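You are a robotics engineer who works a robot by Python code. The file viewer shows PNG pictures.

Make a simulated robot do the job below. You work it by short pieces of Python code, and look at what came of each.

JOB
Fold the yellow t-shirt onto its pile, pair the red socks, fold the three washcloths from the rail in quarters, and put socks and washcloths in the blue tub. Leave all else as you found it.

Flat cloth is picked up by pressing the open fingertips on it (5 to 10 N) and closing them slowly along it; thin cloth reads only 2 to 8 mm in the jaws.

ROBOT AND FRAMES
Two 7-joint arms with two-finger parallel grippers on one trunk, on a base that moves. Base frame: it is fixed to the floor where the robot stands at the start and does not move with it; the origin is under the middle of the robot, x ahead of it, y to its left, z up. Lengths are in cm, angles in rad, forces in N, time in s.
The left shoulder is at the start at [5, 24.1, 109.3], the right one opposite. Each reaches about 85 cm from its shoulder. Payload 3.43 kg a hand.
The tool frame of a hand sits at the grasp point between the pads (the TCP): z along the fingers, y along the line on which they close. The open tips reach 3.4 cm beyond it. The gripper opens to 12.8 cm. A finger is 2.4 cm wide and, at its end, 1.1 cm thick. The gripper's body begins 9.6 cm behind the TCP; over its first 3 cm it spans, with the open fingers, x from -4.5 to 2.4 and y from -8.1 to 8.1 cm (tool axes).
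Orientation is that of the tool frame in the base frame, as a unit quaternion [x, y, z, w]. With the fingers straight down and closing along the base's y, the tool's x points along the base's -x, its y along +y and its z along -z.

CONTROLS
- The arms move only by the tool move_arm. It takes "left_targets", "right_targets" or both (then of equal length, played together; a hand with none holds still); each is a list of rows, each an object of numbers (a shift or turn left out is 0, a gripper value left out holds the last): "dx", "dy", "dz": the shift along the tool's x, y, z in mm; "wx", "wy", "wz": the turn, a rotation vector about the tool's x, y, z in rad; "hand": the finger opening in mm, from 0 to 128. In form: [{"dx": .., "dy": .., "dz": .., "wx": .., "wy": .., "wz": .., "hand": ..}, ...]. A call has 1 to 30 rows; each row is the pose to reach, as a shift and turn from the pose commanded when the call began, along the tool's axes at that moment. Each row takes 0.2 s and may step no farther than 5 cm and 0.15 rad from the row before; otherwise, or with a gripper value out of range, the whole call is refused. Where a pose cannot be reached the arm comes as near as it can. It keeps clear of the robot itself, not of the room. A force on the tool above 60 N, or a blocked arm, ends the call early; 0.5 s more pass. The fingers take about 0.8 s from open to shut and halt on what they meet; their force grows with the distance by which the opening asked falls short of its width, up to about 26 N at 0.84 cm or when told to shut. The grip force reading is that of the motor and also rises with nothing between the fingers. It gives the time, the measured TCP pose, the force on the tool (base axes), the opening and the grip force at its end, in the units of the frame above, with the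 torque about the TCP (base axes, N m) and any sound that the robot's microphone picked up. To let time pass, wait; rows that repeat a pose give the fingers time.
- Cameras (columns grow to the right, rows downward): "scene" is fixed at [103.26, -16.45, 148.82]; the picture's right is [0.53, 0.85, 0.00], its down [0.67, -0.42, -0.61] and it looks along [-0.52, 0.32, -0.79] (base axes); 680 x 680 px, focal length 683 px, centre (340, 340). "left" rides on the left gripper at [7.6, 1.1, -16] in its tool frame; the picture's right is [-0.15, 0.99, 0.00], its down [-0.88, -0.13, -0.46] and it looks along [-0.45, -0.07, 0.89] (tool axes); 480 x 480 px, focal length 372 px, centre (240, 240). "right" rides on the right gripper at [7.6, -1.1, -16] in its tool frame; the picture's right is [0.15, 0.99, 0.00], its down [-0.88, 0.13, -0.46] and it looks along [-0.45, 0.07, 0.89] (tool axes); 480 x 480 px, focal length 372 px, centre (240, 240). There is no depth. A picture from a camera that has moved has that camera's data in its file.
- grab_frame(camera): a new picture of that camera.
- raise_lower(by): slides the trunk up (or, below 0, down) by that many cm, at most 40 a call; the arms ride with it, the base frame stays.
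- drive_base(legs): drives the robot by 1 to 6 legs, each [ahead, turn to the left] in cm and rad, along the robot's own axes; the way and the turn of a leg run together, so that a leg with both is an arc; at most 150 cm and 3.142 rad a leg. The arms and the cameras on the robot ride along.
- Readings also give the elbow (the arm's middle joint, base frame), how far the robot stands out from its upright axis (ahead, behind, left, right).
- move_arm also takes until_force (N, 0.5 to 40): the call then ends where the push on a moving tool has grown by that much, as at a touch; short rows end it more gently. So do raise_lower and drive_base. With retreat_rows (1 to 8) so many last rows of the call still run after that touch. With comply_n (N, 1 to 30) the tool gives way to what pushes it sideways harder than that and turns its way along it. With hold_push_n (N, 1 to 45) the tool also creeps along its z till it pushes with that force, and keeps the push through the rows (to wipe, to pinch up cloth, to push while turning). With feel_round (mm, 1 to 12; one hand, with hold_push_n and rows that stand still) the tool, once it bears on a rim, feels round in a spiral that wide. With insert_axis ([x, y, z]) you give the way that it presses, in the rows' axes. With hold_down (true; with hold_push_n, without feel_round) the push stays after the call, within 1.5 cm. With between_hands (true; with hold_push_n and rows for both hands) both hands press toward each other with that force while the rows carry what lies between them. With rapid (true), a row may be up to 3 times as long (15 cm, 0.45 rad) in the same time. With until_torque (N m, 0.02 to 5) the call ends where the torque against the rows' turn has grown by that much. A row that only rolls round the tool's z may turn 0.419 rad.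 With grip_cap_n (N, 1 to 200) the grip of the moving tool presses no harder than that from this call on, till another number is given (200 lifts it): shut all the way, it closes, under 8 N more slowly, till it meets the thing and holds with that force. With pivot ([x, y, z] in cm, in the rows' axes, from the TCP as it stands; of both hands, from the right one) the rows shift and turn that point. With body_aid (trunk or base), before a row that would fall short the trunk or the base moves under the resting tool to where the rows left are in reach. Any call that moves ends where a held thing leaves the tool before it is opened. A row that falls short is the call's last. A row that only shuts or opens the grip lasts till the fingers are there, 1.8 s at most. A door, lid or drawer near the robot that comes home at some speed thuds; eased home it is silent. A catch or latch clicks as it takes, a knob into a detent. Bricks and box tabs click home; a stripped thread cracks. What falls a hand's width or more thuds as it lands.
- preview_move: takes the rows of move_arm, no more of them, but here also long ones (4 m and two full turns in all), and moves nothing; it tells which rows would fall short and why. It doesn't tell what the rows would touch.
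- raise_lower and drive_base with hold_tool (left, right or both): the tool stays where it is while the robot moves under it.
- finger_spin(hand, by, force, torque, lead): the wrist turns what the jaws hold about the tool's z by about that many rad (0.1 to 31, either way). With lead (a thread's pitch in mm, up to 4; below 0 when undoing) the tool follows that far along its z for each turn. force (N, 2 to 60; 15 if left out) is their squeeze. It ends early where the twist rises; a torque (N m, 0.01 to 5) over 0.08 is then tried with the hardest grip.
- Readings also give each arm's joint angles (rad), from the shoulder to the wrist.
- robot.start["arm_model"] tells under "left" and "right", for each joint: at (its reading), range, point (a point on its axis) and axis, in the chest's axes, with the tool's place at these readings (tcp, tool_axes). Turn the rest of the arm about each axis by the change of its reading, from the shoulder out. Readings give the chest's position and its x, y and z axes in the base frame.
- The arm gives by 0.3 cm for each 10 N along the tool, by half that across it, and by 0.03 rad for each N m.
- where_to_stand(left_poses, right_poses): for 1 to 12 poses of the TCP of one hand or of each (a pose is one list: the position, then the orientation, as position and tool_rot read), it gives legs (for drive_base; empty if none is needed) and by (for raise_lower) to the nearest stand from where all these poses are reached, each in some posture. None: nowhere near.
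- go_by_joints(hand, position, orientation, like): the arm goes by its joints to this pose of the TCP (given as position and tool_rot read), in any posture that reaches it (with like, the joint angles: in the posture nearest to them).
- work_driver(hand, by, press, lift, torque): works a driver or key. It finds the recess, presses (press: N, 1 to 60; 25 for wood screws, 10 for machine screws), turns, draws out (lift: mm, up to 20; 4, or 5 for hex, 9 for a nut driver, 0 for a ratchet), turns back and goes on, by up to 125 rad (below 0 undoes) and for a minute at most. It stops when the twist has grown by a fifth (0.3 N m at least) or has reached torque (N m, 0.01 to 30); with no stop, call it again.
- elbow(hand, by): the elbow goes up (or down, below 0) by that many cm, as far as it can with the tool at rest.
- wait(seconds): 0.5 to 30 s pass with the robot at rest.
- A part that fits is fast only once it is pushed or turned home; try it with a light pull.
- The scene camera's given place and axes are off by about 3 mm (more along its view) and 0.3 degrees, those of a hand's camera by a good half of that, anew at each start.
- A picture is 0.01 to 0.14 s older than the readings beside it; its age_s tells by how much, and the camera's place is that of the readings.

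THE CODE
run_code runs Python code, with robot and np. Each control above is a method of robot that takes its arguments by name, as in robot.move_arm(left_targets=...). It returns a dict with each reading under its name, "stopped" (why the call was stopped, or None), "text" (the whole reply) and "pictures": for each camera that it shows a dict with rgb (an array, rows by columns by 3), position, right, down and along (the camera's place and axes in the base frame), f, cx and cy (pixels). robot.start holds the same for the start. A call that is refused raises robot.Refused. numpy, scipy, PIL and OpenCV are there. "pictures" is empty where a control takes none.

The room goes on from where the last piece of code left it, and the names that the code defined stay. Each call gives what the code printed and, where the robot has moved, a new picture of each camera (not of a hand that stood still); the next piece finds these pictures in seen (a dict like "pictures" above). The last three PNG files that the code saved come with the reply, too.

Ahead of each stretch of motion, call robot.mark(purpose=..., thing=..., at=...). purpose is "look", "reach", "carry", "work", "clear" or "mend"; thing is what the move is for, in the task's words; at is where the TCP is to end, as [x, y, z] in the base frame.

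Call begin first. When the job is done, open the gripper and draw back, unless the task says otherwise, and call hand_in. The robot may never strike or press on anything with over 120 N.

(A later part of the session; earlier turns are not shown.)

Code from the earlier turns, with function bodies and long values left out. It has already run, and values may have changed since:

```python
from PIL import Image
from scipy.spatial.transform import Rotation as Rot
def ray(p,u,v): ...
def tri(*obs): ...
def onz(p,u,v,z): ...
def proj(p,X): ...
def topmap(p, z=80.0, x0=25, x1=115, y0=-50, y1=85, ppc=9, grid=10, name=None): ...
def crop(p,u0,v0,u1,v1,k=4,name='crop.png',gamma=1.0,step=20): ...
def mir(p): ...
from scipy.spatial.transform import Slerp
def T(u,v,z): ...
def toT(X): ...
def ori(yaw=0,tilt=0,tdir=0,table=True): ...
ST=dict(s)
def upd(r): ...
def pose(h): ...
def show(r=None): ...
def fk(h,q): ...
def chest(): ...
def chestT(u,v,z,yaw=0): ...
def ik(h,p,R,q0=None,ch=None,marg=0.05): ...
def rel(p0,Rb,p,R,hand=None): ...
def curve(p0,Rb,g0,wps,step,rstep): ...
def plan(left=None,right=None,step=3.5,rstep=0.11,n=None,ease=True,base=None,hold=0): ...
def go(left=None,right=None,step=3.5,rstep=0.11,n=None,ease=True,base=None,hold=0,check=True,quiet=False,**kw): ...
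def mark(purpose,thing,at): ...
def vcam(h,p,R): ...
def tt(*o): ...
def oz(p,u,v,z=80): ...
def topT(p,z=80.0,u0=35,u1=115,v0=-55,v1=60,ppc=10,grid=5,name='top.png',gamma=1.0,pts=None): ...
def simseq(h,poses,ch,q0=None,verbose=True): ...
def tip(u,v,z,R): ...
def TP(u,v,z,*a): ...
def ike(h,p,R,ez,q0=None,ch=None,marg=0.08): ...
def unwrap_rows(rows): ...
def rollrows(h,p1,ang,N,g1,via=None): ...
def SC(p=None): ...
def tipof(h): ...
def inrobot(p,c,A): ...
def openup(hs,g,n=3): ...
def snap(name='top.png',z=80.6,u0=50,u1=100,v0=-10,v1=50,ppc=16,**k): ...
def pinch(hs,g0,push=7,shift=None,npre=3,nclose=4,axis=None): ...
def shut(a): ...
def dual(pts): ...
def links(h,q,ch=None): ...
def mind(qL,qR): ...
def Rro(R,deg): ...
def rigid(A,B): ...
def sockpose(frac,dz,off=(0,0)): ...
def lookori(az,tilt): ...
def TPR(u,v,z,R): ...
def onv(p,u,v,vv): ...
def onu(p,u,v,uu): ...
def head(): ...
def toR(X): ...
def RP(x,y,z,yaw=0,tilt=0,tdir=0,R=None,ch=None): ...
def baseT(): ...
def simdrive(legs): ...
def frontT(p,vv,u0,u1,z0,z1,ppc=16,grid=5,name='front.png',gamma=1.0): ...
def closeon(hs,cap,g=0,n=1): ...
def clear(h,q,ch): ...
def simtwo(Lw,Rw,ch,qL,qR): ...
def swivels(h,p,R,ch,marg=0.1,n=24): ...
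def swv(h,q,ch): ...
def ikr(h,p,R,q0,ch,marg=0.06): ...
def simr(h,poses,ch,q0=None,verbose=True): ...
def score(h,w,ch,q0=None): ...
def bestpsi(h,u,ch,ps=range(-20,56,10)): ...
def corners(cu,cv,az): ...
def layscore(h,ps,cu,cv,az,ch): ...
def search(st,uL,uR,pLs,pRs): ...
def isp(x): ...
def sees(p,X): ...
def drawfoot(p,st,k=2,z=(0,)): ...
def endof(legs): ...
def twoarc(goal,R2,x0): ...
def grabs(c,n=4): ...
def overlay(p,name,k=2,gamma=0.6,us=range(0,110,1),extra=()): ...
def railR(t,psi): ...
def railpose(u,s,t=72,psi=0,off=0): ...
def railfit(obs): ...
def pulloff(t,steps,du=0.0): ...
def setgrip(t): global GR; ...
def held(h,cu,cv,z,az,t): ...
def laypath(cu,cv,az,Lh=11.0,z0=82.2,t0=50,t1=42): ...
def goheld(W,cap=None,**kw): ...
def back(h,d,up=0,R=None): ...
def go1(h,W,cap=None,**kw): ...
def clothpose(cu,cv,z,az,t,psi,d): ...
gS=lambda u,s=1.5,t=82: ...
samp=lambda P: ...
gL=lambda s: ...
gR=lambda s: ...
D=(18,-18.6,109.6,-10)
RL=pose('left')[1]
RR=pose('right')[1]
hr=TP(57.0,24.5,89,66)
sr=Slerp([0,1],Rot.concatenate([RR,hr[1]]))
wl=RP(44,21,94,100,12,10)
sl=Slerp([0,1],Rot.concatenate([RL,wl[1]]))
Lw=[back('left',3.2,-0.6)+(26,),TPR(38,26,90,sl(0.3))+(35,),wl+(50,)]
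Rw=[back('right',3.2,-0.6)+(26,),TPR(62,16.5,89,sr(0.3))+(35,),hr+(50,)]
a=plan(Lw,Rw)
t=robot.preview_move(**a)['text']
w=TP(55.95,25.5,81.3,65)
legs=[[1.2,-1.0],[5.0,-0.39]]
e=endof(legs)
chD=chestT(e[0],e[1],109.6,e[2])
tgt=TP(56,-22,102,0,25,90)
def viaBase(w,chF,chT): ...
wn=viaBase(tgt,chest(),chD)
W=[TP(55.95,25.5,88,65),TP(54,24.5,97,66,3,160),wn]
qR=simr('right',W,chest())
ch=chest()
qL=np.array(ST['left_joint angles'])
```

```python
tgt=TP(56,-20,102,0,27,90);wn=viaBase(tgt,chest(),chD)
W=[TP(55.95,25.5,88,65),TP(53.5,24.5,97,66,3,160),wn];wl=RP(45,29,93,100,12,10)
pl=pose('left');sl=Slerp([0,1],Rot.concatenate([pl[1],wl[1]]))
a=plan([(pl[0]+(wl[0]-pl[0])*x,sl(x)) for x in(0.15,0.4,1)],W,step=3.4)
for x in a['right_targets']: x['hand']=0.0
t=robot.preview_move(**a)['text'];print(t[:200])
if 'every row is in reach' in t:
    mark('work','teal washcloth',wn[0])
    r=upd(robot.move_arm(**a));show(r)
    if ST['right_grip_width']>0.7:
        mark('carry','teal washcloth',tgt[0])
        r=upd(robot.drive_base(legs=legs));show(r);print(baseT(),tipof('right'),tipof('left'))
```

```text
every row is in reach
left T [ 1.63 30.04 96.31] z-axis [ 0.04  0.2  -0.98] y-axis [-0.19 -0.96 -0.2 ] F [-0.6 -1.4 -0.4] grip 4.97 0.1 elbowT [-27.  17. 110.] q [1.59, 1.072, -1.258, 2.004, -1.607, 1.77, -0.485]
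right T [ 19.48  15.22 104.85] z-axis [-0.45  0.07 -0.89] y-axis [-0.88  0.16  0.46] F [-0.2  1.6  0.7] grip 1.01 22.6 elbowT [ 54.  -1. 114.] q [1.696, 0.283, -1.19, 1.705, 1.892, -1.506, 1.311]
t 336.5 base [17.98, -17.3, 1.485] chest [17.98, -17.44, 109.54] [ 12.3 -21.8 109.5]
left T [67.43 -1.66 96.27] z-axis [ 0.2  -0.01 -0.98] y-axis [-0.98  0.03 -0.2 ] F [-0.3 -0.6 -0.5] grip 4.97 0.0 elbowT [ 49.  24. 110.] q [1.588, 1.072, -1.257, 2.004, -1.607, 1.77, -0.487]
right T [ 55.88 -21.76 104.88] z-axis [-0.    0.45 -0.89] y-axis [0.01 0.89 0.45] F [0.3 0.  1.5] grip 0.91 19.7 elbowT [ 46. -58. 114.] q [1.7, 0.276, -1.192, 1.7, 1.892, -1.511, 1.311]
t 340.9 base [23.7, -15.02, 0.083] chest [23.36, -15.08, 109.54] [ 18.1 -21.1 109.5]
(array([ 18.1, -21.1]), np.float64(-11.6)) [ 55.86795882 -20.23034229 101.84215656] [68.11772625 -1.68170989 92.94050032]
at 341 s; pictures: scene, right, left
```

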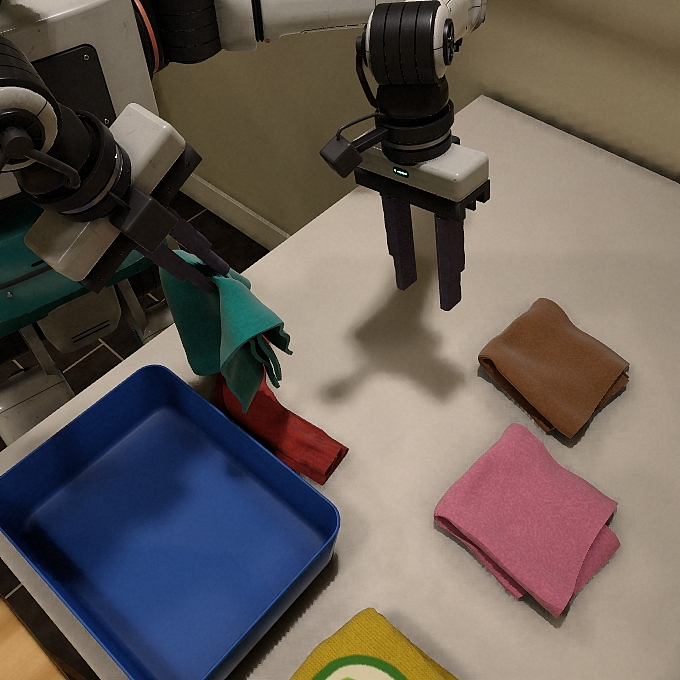

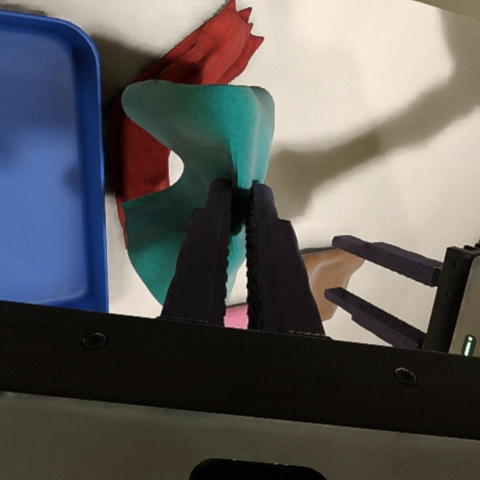

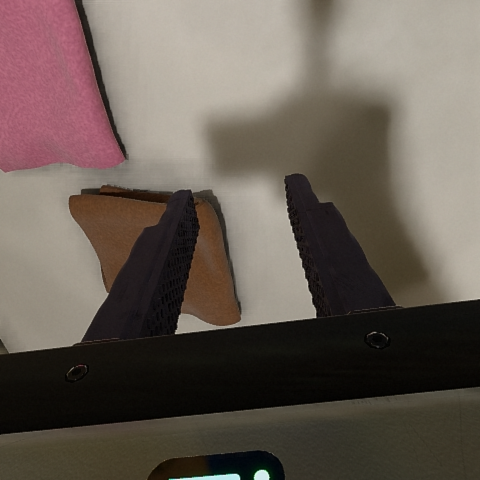

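```python
S=grabs('scene');R7=grabs('right');L7=grabs('left')
crop(S,140,230,320,430,5,'a.png',0.55);crop(R7,90,60,310,330,4,'b.png',0.55)
topT(SC(S),z=87,u0=42,u1=84,v0=-54,v1=-16,ppc=22,name='t.png',gamma=0.7)
print('ear',tt((R7,123,95),(SC(S),200,375)),'corner',tt((R7,123,203),(SC(S),246,410)))
print('rim',[oz(R7,x,y,87) for x,y in[(103,150),(106,290),(50,12)]])
print('brown top corner',tt((L7,70,199),(SC(S),570,438)),'bottom',tt((L7,103,186),(SC(S),546,432)),'fold end',tt((L7,212,194),(SC(S),480,360)))
```

```text
ear (array([ 52.9, -23.4,  86. ]), array([0.23, 0.23])) corner (array([ 61.3, -23.9,  88.2]), array([0.19, 0.19]))
rim [array([ 57.1, -25.4,  87. ]), array([ 70.9, -25.5,  87. ]), array([ 47.9, -28.5,  87. ])]
brown top corner (array([87.6,  0.2, 82. ]), array([0.13, 0.13])) bottom (array([85. , -0. , 80.4]), array([0.08, 0.08])) fold end (array([73.7,  1.8, 81.9]), array([0.54, 0.54]))
at 344 s; pictures: a.png, b.png, t.png
```

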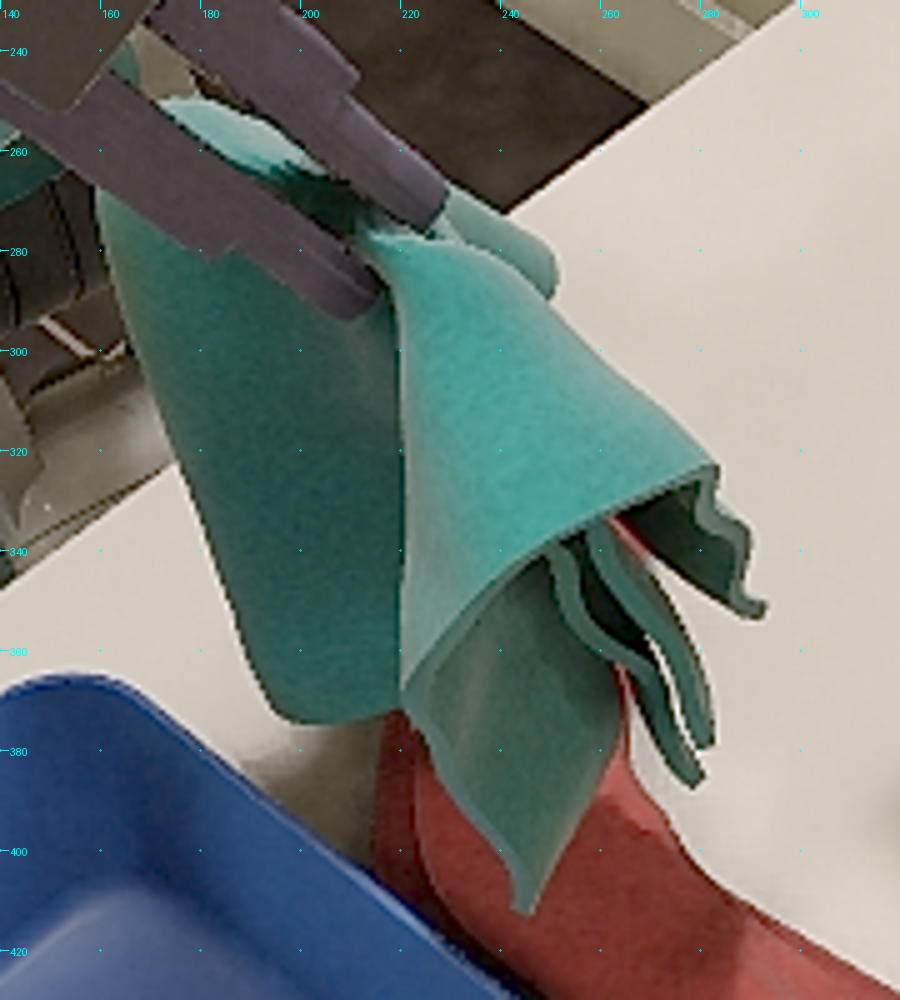

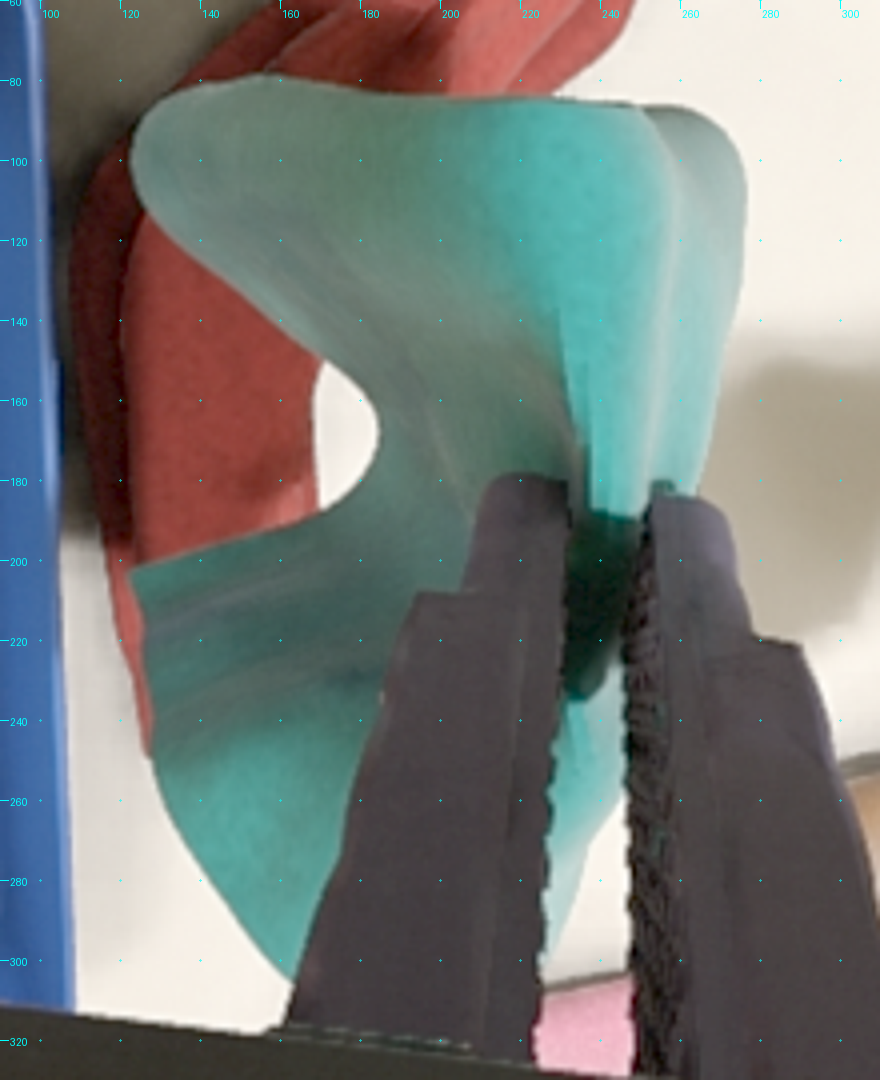

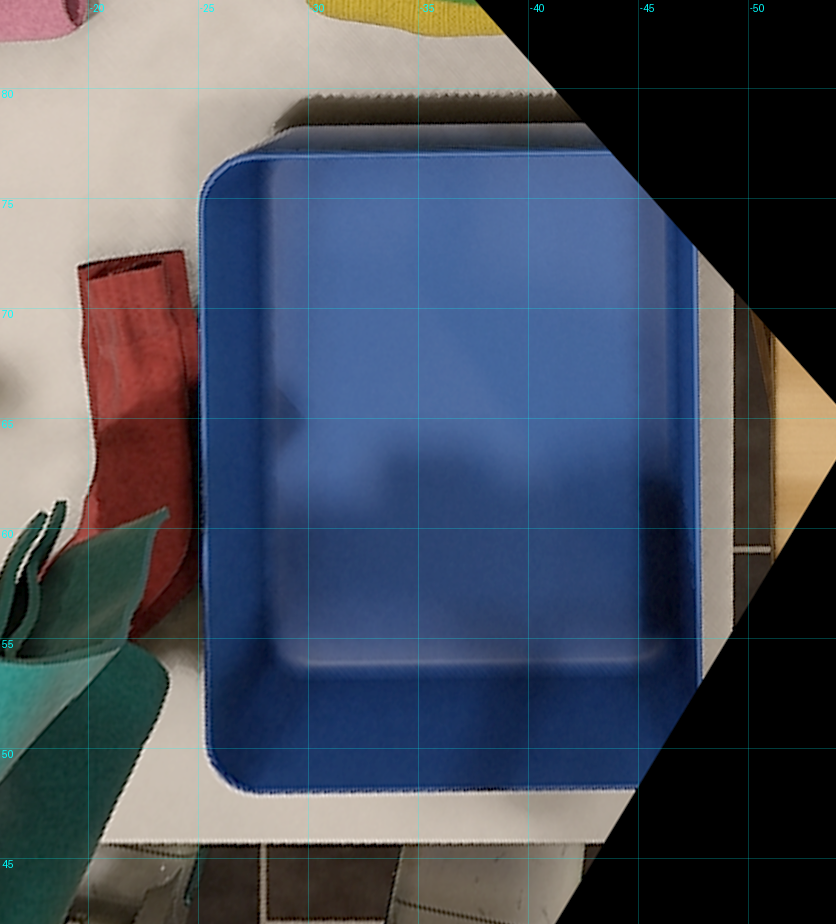

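```python
W=[TP(56.7,v,z,0,t,90) for v,z,t in [(-21.5,99.5,29),(-26,97.3,32),(-31.5,93.8,35),(-35.7,88,36),(-37.7,84.4,36),(-39.5,83.0,35)]]
mark('carry','teal washcloth',W[-1][0])
r=go1('right',W,step=2.0)
S=grabs('scene');R7=grabs('right');crop(S,20,360,320,620,3,'a.png',0.6)
```

```text
left T [67.46 -1.74 96.27] z-axis [ 0.2  -0.01 -0.98] y-axis [-0.98  0.03 -0.2 ] F [-0.4 -0.5 -1.2] grip 4.97 0.1 elbowT [ 49.  24. 110.] q [1.587, 1.072, -1.257, 2.004, -1.607, 1.77, -0.487]
right T [ 56.78 -41.52  85.73] z-axis [-0.    0.57 -0.82] y-axis [-0.    0.82  0.57] F [0.1 1.7 1.2] grip 0.91 19.0 elbowT [ 32. -72. 102.] q [1.161, 0.901, -1.187, 1.847, 1.824, -1.309, 0.644]
t 347.4 base [23.72, -15.02, 0.083] chest [23.4, -15.12, 109.54] [ 18.2 -21.1 109.5]
[ 56.77 -39.57  82.94]
at 347 s; pictures: scene, right, a.png
```

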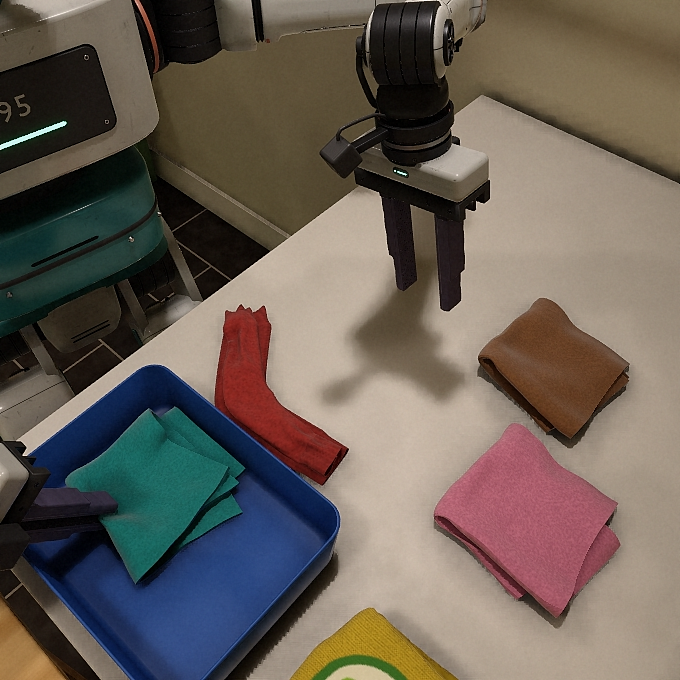

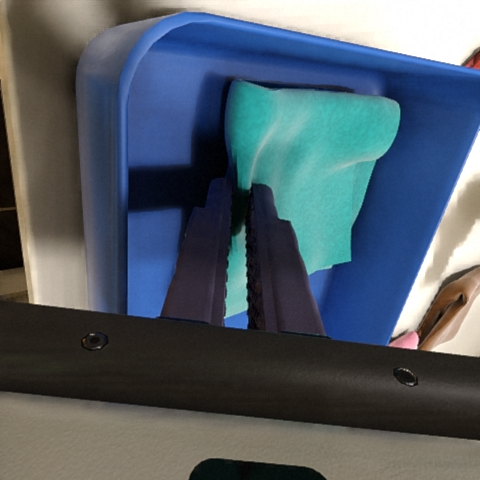

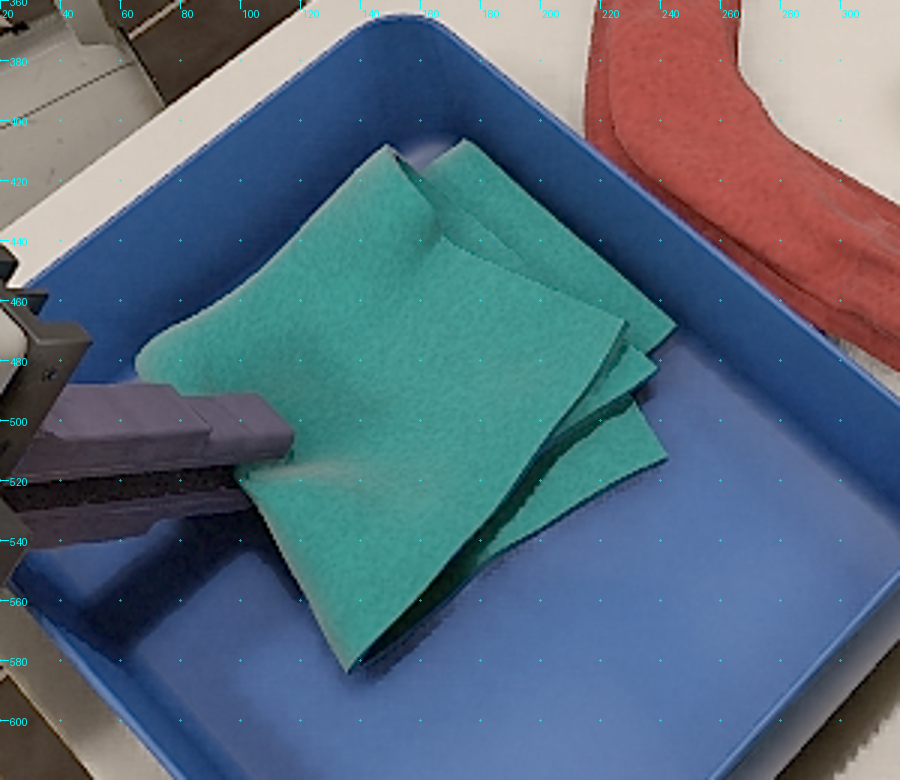

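```python
topT(SC(S),z=81.3,u0=46,u1=72,v0=-49,v1=-23,ppc=34,name='t.png',gamma=0.6)
crop(S,130,395,260,540,7,'a.png',0.5,step=10)
for n,(x,y) in dict(top=(228,467),second=(239,482),third=(245,468),bottom=(242,512),topfoldcorner=(149,409),botfoldcorner=(175,407),ridgeend=(137,583),ridge2=(66,482)).items(): print(n,oz(SC(S),x,y,81.3))
print(tt((SC(S),228,467),(R7,351,261)),tt((SC(S),149,409),(R7,398,110)))
```

```text
top [ 61.5 -27.6  81.3]
second [ 63.7 -28.   81.3]
third [ 63.  -26.4  81.3]
bottom [ 66.4 -30.2  81.3]
topfoldcorner [ 49.1 -28.6  81.3]
botfoldcorner [ 51.1 -26.5  81.3]
ridgeend [ 64.2 -42.1  81.3]
ridge2 [ 49.8 -40.4  81.3]
(array([ 62.6, -28.2,  83.5]), array([0.09, 0.09])) (array([ 51.1, -29.4,  84.1]), array([0.1, 0.1]))
at 347 s; pictures: t.png, a.png
```

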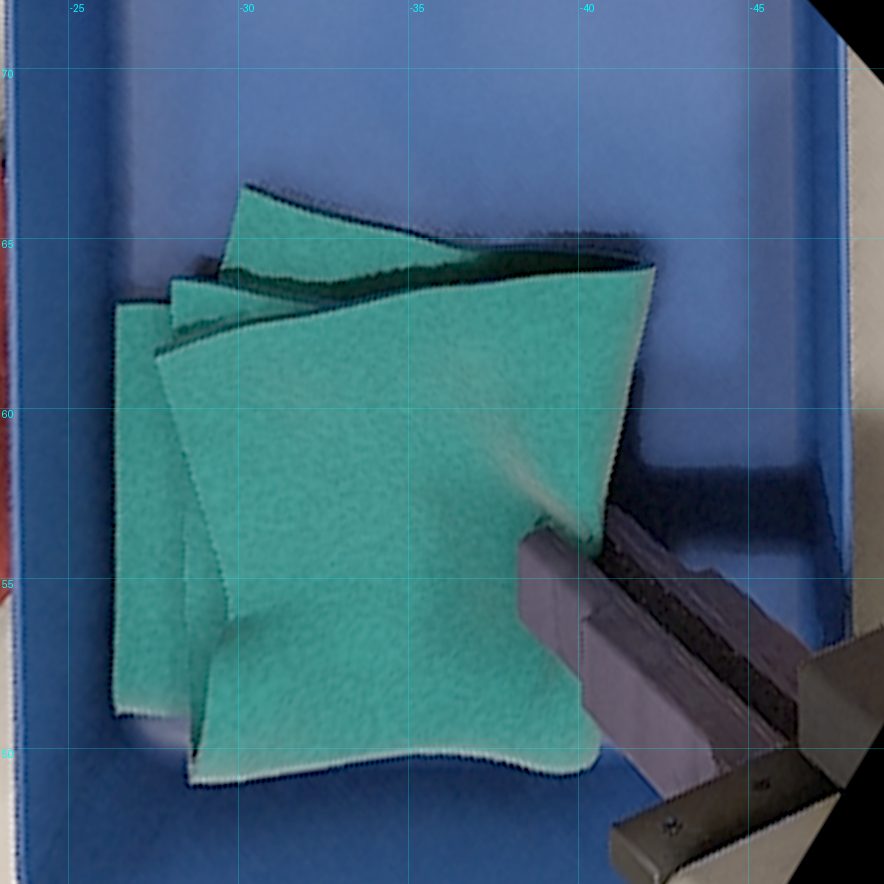

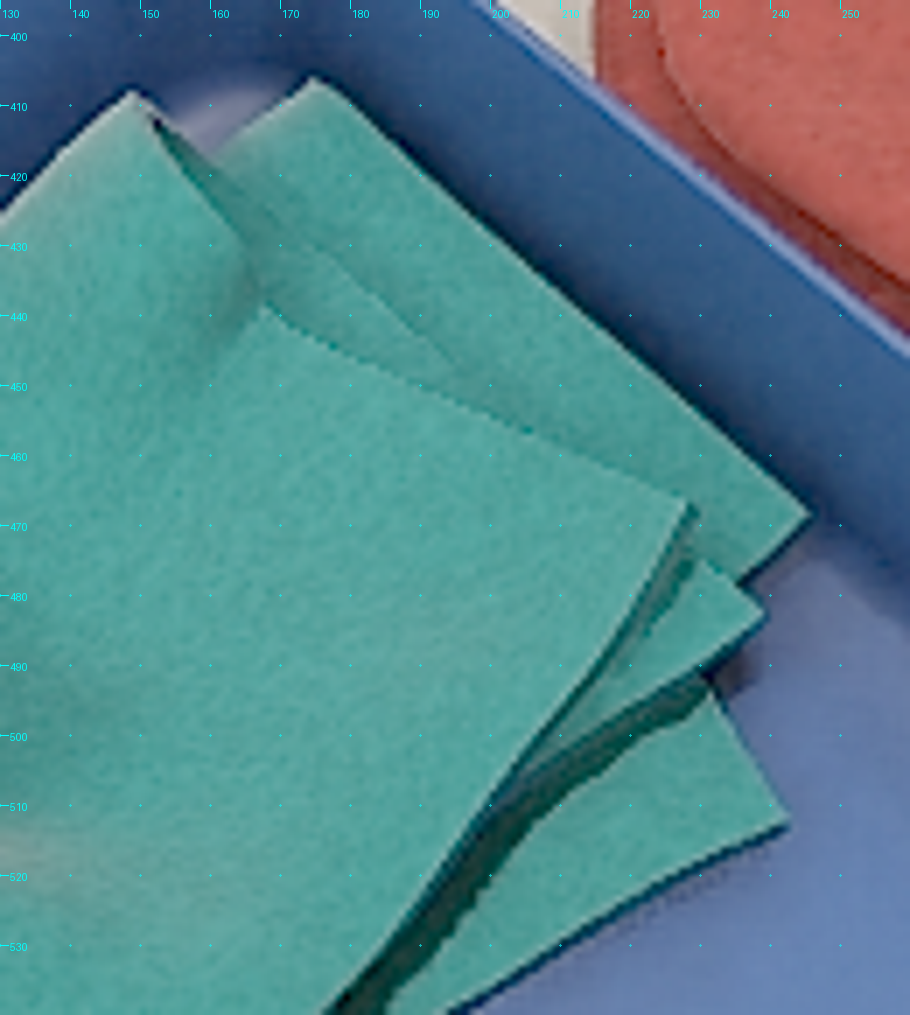

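```python
hl=TP(74.2,9,87,90,13,0);pl=pose('left');sl=Slerp([0,1],Rot.concatenate([pl[1],hl[1]]))
Rw=[back('right',3.5,0.4)+(24,),TP(56,-45,93,5,28,90)+(35,),TP(50,-58,98,25,15,90)+(48,)]
Lw=[TP(69,0,92.5,89,12,0)+(48,),TP(71.5,4.5,90.5,90,12,0)+(48,),hl+(48,)]
simr('right',Rw,chest())
t=robot.preview_move(**plan(Lw,Rw,step=3.2))['text'];print(t[:200])
if 'every row is in reach' in t:
    mark('clear','teal washcloth',Rw[-1][0])
    openup(['right'],22,2)
    mark('reach','brown washcloth',TP(75,9,81,90,13,0)[0])
    r=go(Lw,Rw,step=3.2)
    L7=grabs('left');S=grabs('scene')
    A_=topT(SC(S),z=81.8,u0=66,u1=94,v0=-6,v1=22,ppc=24,name=None,gamma=0.7);B_=topT(L7,z=81.8,u0=66,u1=94,v0=-6,v1=22,ppc=24,name=None,gamma=0.5)
    Image.fromarray(np.hstack([np.array(A_),np.array(B_)])).save('t.png');crop(S,20,360,320,620,3,'a.png',0.6)
```

```text
r [ 57. -42.  86.] err 0.00 elb [ 32. -74. 108.] wristR [ 45. -27. 108.] d40 wall 99 rail 91 q [ 1.5  1.  -1.5  1.8  2.  -1.2  0.6] lim j4 0.68
r [ 56. -45.  93.] err 0.00 elb [ 31. -74. 112.] wristR [ 44. -28. 117.] d40 wall 99 rail 91 q [ 1.7  1.  -1.5  1.8  2.1 -1.4  0.6] lim j6 0.59
r [ 50. -58.  98.] err 0.00 elb [ 24. -76. 114.] wristR [ 40. -37. 124.] d40 wall 99 rail 91 q [ 1.9  1.2 -1.5  1.8  2.  -1.8  0.1] lim j6 0.23
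every row is in reach
left T [73.41  9.13 90.27] z-axis [ 0.22 -0.   -0.98] y-axis [-0.98 -0.   -0.22] F [-0.2  1.  -1.5] grip 4.97 0.1 elbowT [ 45.  28. 109.] q [1.436, 1.26, -1.295, 1.798, -1.726, 1.557, -0.843]
right T [ 49.9  -58.94 101.21] z-axis [ 0.    0.27 -0.96] y-axis [-0.42  0.87  0.24] F [-0.4  1.8  2.1] grip 4.65 0.0 elbowT [ 26. -76. 110.] q [1.492, 1.18, -0.997, 1.855, 1.941, -1.918, 0.161]
t 351.5 base [23.72, -15.02, 0.083] chest [23.4, -15.13, 109.66] [ 18.2 -21.1 109.7]
at 351 s; pictures: scene, right, left, t.png, a.png
```

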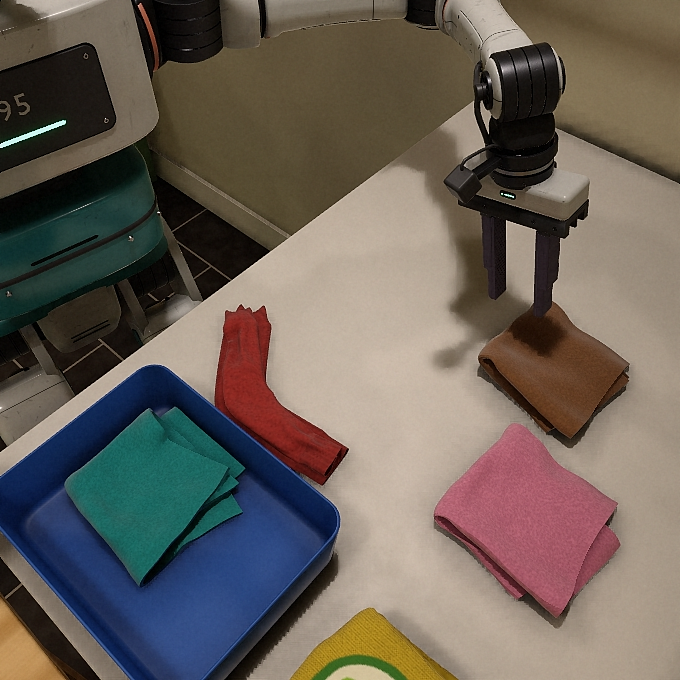

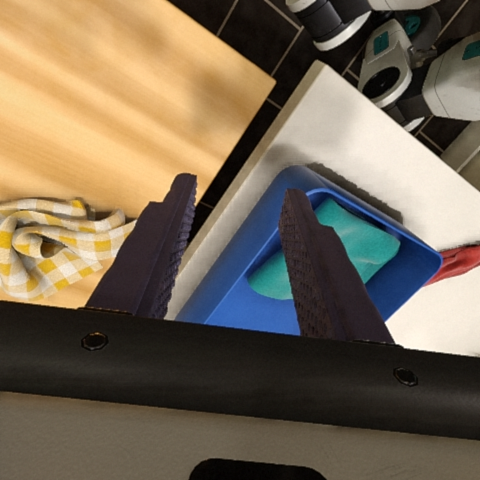

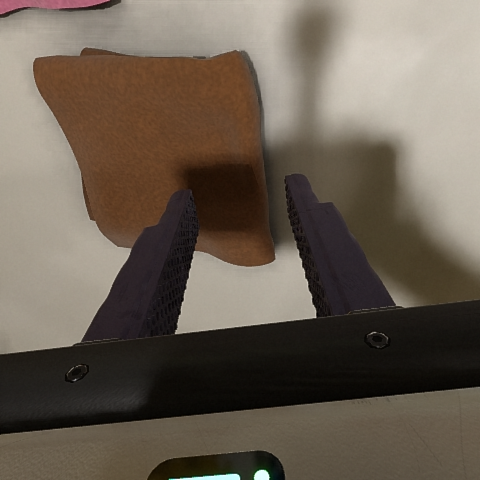

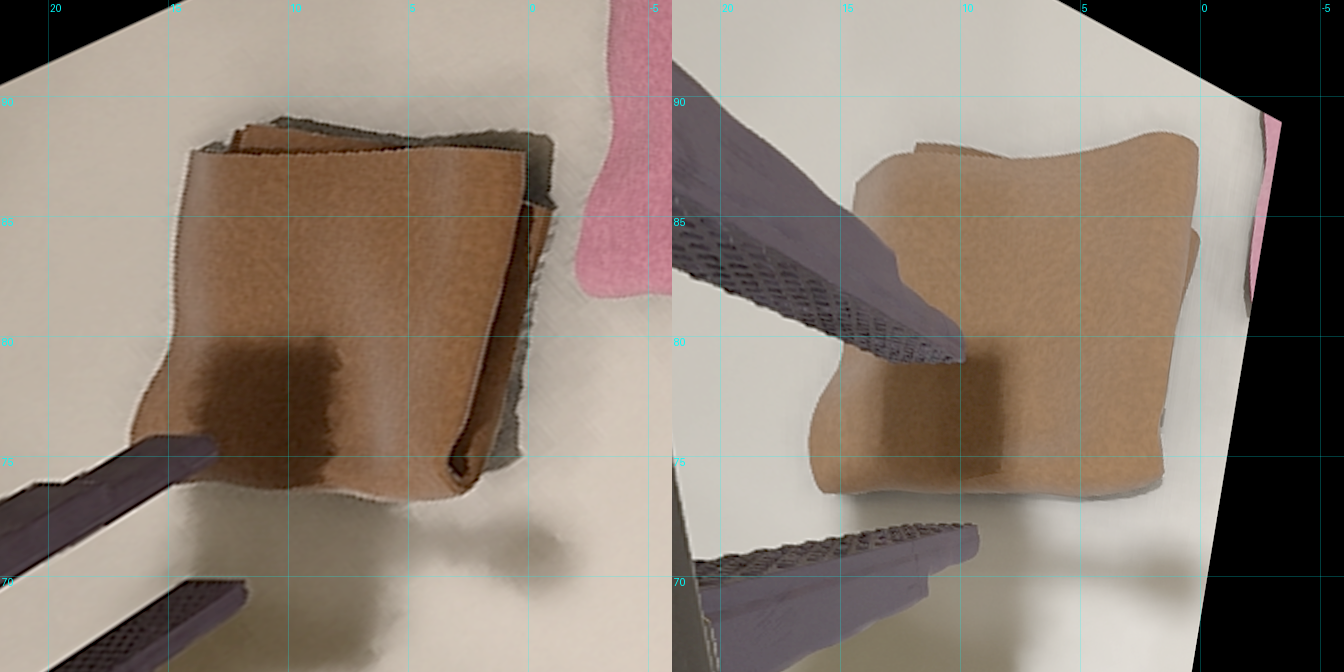

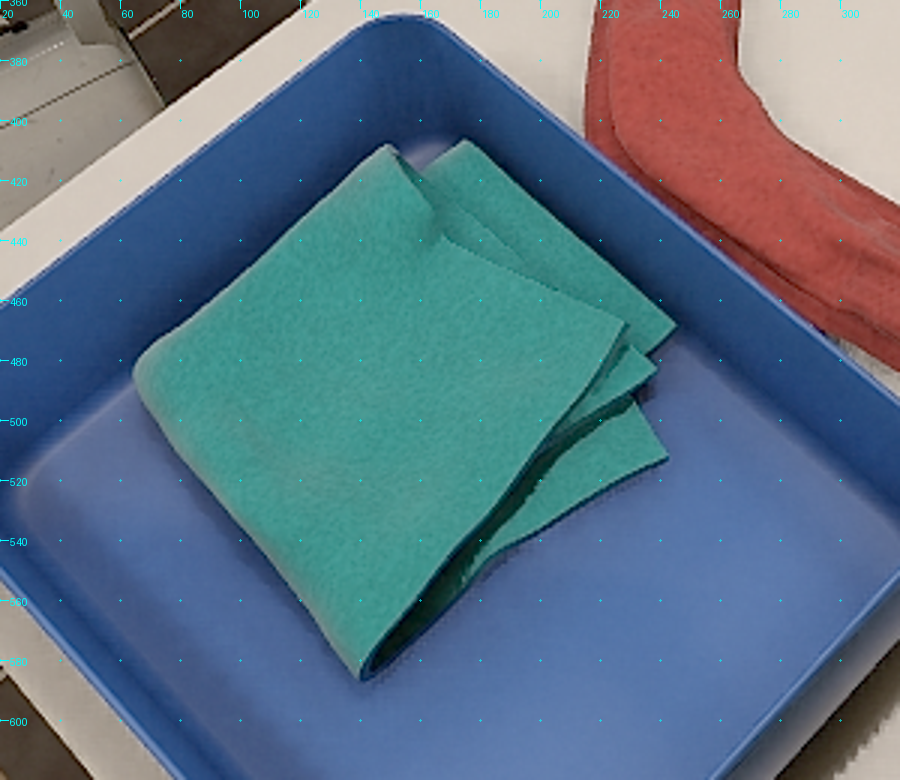

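```python
w=TP(75.4,8.3,81.5,90,13,0)
mark('reach','brown washcloth',w[0])
r=go(left=[TP(75.0,8.4,84,90,13,0)+(54,),w+(54,)],step=2.3,quiet=True)
r=pinch(['left'],54,push=7,nclose=5)
```

```text
left T [75.04  8.16 84.35] z-axis [ 0.25 -0.   -0.97] y-axis [-0.97  0.   -0.25] F [1.8 1.  6.8] grip 1.01 24.7 elbowT [ 46.  27. 107.] q [1.319, 1.216, -1.339, 1.759, -1.822, 1.4, -0.829]
right T [ 49.88 -58.93 101.22] z-axis [ 0.    0.27 -0.96] y-axis [-0.42  0.87  0.24] F [-0.1  2.1  1.4] grip 4.65 0.1 elbowT [ 26. -76. 110.] q [1.492, 1.18, -0.998, 1.855, 1.941, -1.918, 0.161]
t 356.4 base [23.72, -15.02, 0.083] chest [23.36, -15.16, 109.66] [ 18.1 -21.2 109.7]
{'left': array([75.87,  8.16, 81.05])}
at 356 s; pictures: scene, left
```

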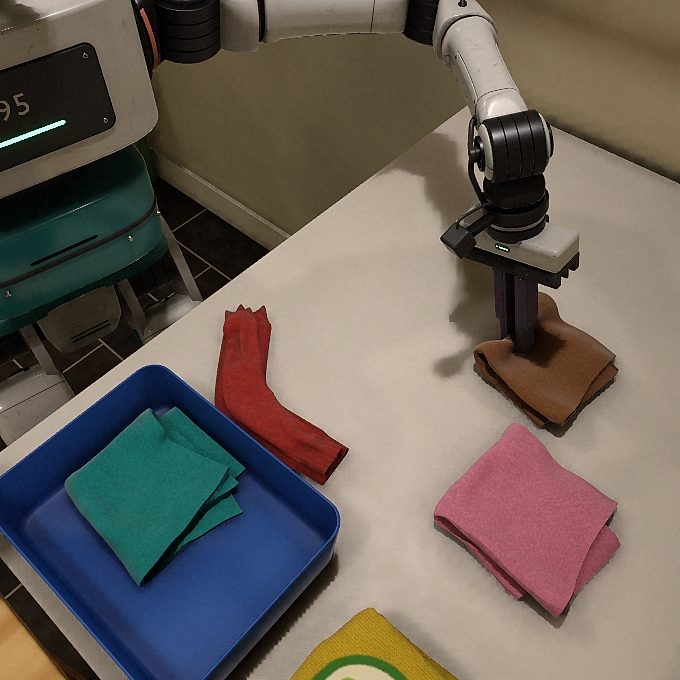

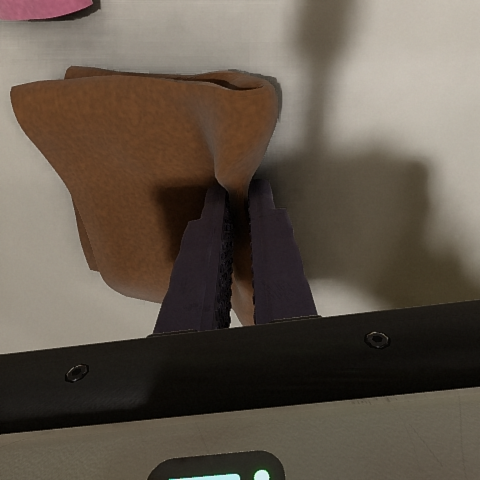

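```python
W=[TP(77.5,8.2,87,90,15,0),TP(81,7,95.5,90,20,0),TP(82,-6,100,90,27,0),TP(82,-36,100,90,35,0)]
simr('left',W,chest())
mark('carry','brown washcloth',TP(64,-36,84,90,42,0)[0])
r=go1('left',W,step=3.4)
S=grabs('scene');L7=grabs('left');crop(S,200,440,480,680,4,'a.png',0.6);crop(L7,120,30,420,330,3,'b.png',0.5)
```

```text
l [78.  8. 87.] err 0.00 elb [ 47.  26. 110.] wristR [ 45.  39. 113.] d43 wall 27 rail 21 q [ 1.6  1.2 -1.5  1.7 -1.7  1.5 -0.9] lim j6 0.55
l [81.  7. 96.] err 0.00 elb [ 48.  24. 113.] wristR [ 47.  38. 121.] d46 wall 29 rail 21 q [ 1.8  1.1 -1.5  1.6 -1.7  1.5 -0.9] lim j6 0.46
l [ 82.  -6. 100.] err 0.00 elb [ 53.  18. 116.] wristR [ 48.  25. 124.] d45 wall 31 rail 23 q [ 1.9  0.8 -1.5  1.6 -1.8  1.6 -0.6] lim j6 0.44
l [ 82. -36. 100.] err 0.00 elb [ 56.  -8. 117.] wristR [ 50.  -5. 122.] d55 wall 39 rail 30 q [ 1.8 -0.1 -1.5  1.  -2.   1.5 -0.3] lim j2 0.35
left T [ 80.2  -35.99 102.13] z-axis [ 0.56 -0.   -0.83] y-axis [-0.83  0.   -0.56] F [-1.9  0.6 -0.6] grip 0.98 23.9 elbowT [ 57.  -8. 115.] q [1.73, -0.063, -1.391, 1.002, -2.093, 1.602, -0.365]
right T [ 49.93 -58.9  101.22] z-axis [ 0.    0.26 -0.96] y-axis [-0.42  0.88  0.24] F [0.  1.6 1.2] grip 4.65 0.0 elbowT [ 26. -76. 110.] q [1.494, 1.178, -0.997, 1.854, 1.941, -1.92, 0.162]
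t 360.7 base [23.72, -15.02, 0.083] chest [23.4, -15.12, 109.61] [ 18.2 -21.1 109.6]
[ 82.11 -35.99  99.31]
at 362 s; pictures: scene, left, a.png, b.png
```

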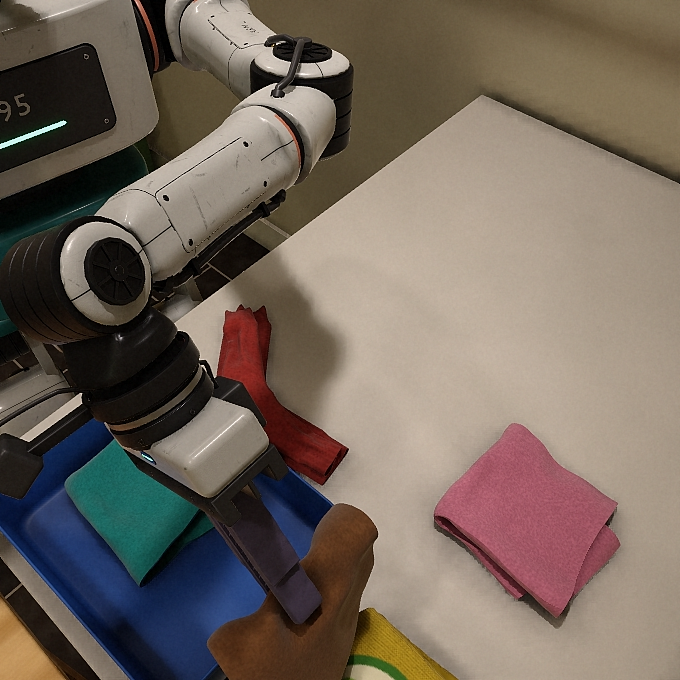

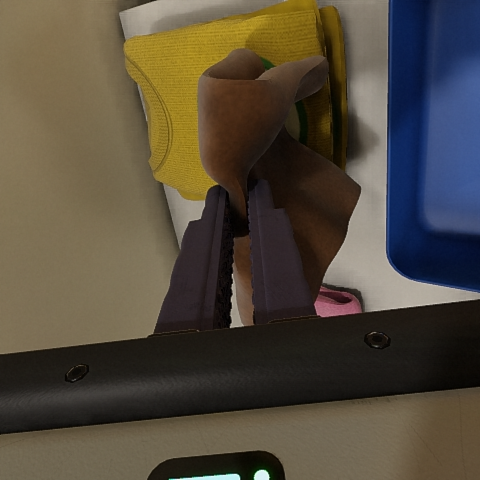

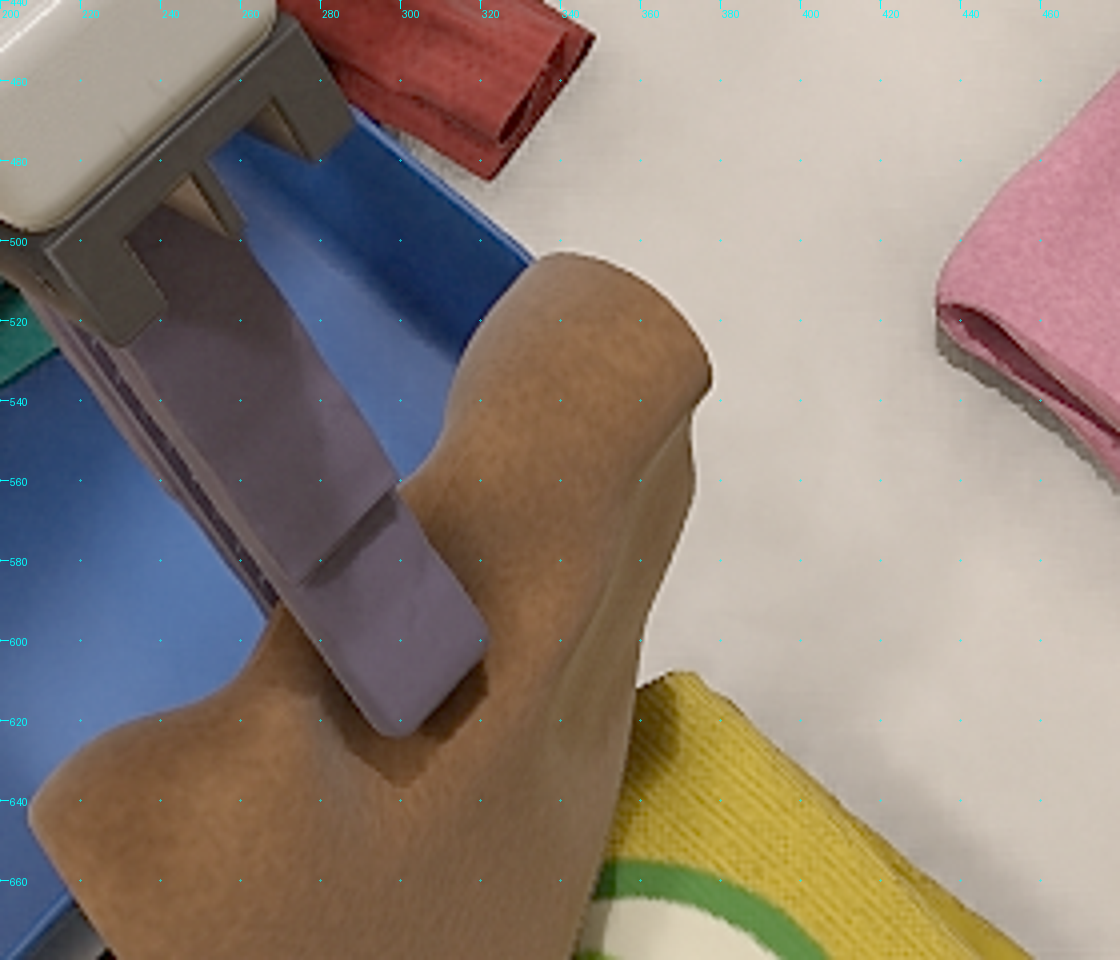

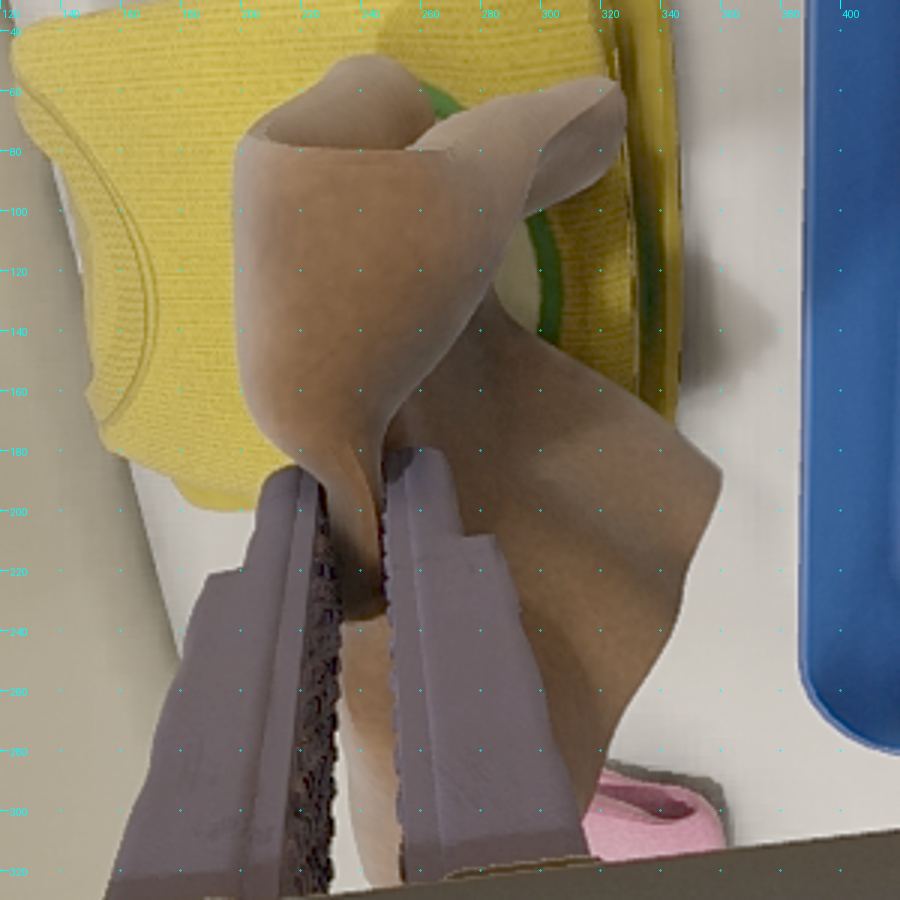

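```python
def onsph(p,x,y,c,r):
    o,d=ray(p,x,y);d=d/np.linalg.norm(d);b=d@(o-c);q=b*b-((o-c)@(o-c)-r*r);return toT(o+d*(-b+np.sqrt(max(q,0)))).round(1)
tp=T(*tipof('left'))
for n,(x,y) in dict(nearcorner=(360,190),nearear=(325,58),farear=(243,49)).items(): print(n,[onsph(L7,x,y,tp,r) for r in (11.5,13.5)])
```

```text
nearcorner [array([ 78.8, -33.1,  88.7]), array([ 79.5, -32.3,  86.6])]
nearear [array([ 80.6, -42.3,  89.8]), array([ 81.6, -42.2,  87.3])]
farear [array([ 85.6, -43.6,  91.4]), array([ 87. , -43.6,  89.3])]
at 362 s; pictures: none, as the robot has not moved
```

```python
W=[TP(u,-36.3,z,90,t,0) for u,z,t in [(81.3,96.3,37),(76,94.2,40),(71,91.3,42),(67.3,87.6,42),(65.3,85.2,42),(64.2,84.6,42)]]
mark('carry','brown washcloth',W[-1][0])
r=go1('left',W,step=2.0)
S=grabs('scene');L7=grabs('left');crop(S,60,440,360,680,3,'a.png',0.6);crop(L7,60,0,360,330,3,'b.png',0.5)
```

```text
left T [ 62.01 -36.29  87.12] z-axis [ 0.66  0.   -0.75] y-axis [-0.75 -0.   -0.66] F [-0.7 -1.4 -1.1] grip 0.94 22.9 elbowT [ 57.  -9. 109.] q [1.571, -0.068, -1.717, 1.74, -2.248, 1.749, 0.436]
right T [ 49.93 -58.91 101.22] z-axis [ 0.    0.27 -0.96] y-axis [-0.42  0.87  0.24] F [-0.2  1.3  1.7] grip 4.65 0.1 elbowT [ 26. -76. 110.] q [1.517, 1.182, -1.023, 1.852, 1.948, -1.913, 0.159]
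t 365.2 base [23.72, -15.02, 0.083] chest [23.4, -15.12, 109.5] [ 18.2 -21.1 109.5]
[ 64.27 -36.27  84.57]
at 365 s; pictures: scene, left, a.png, b.png
```

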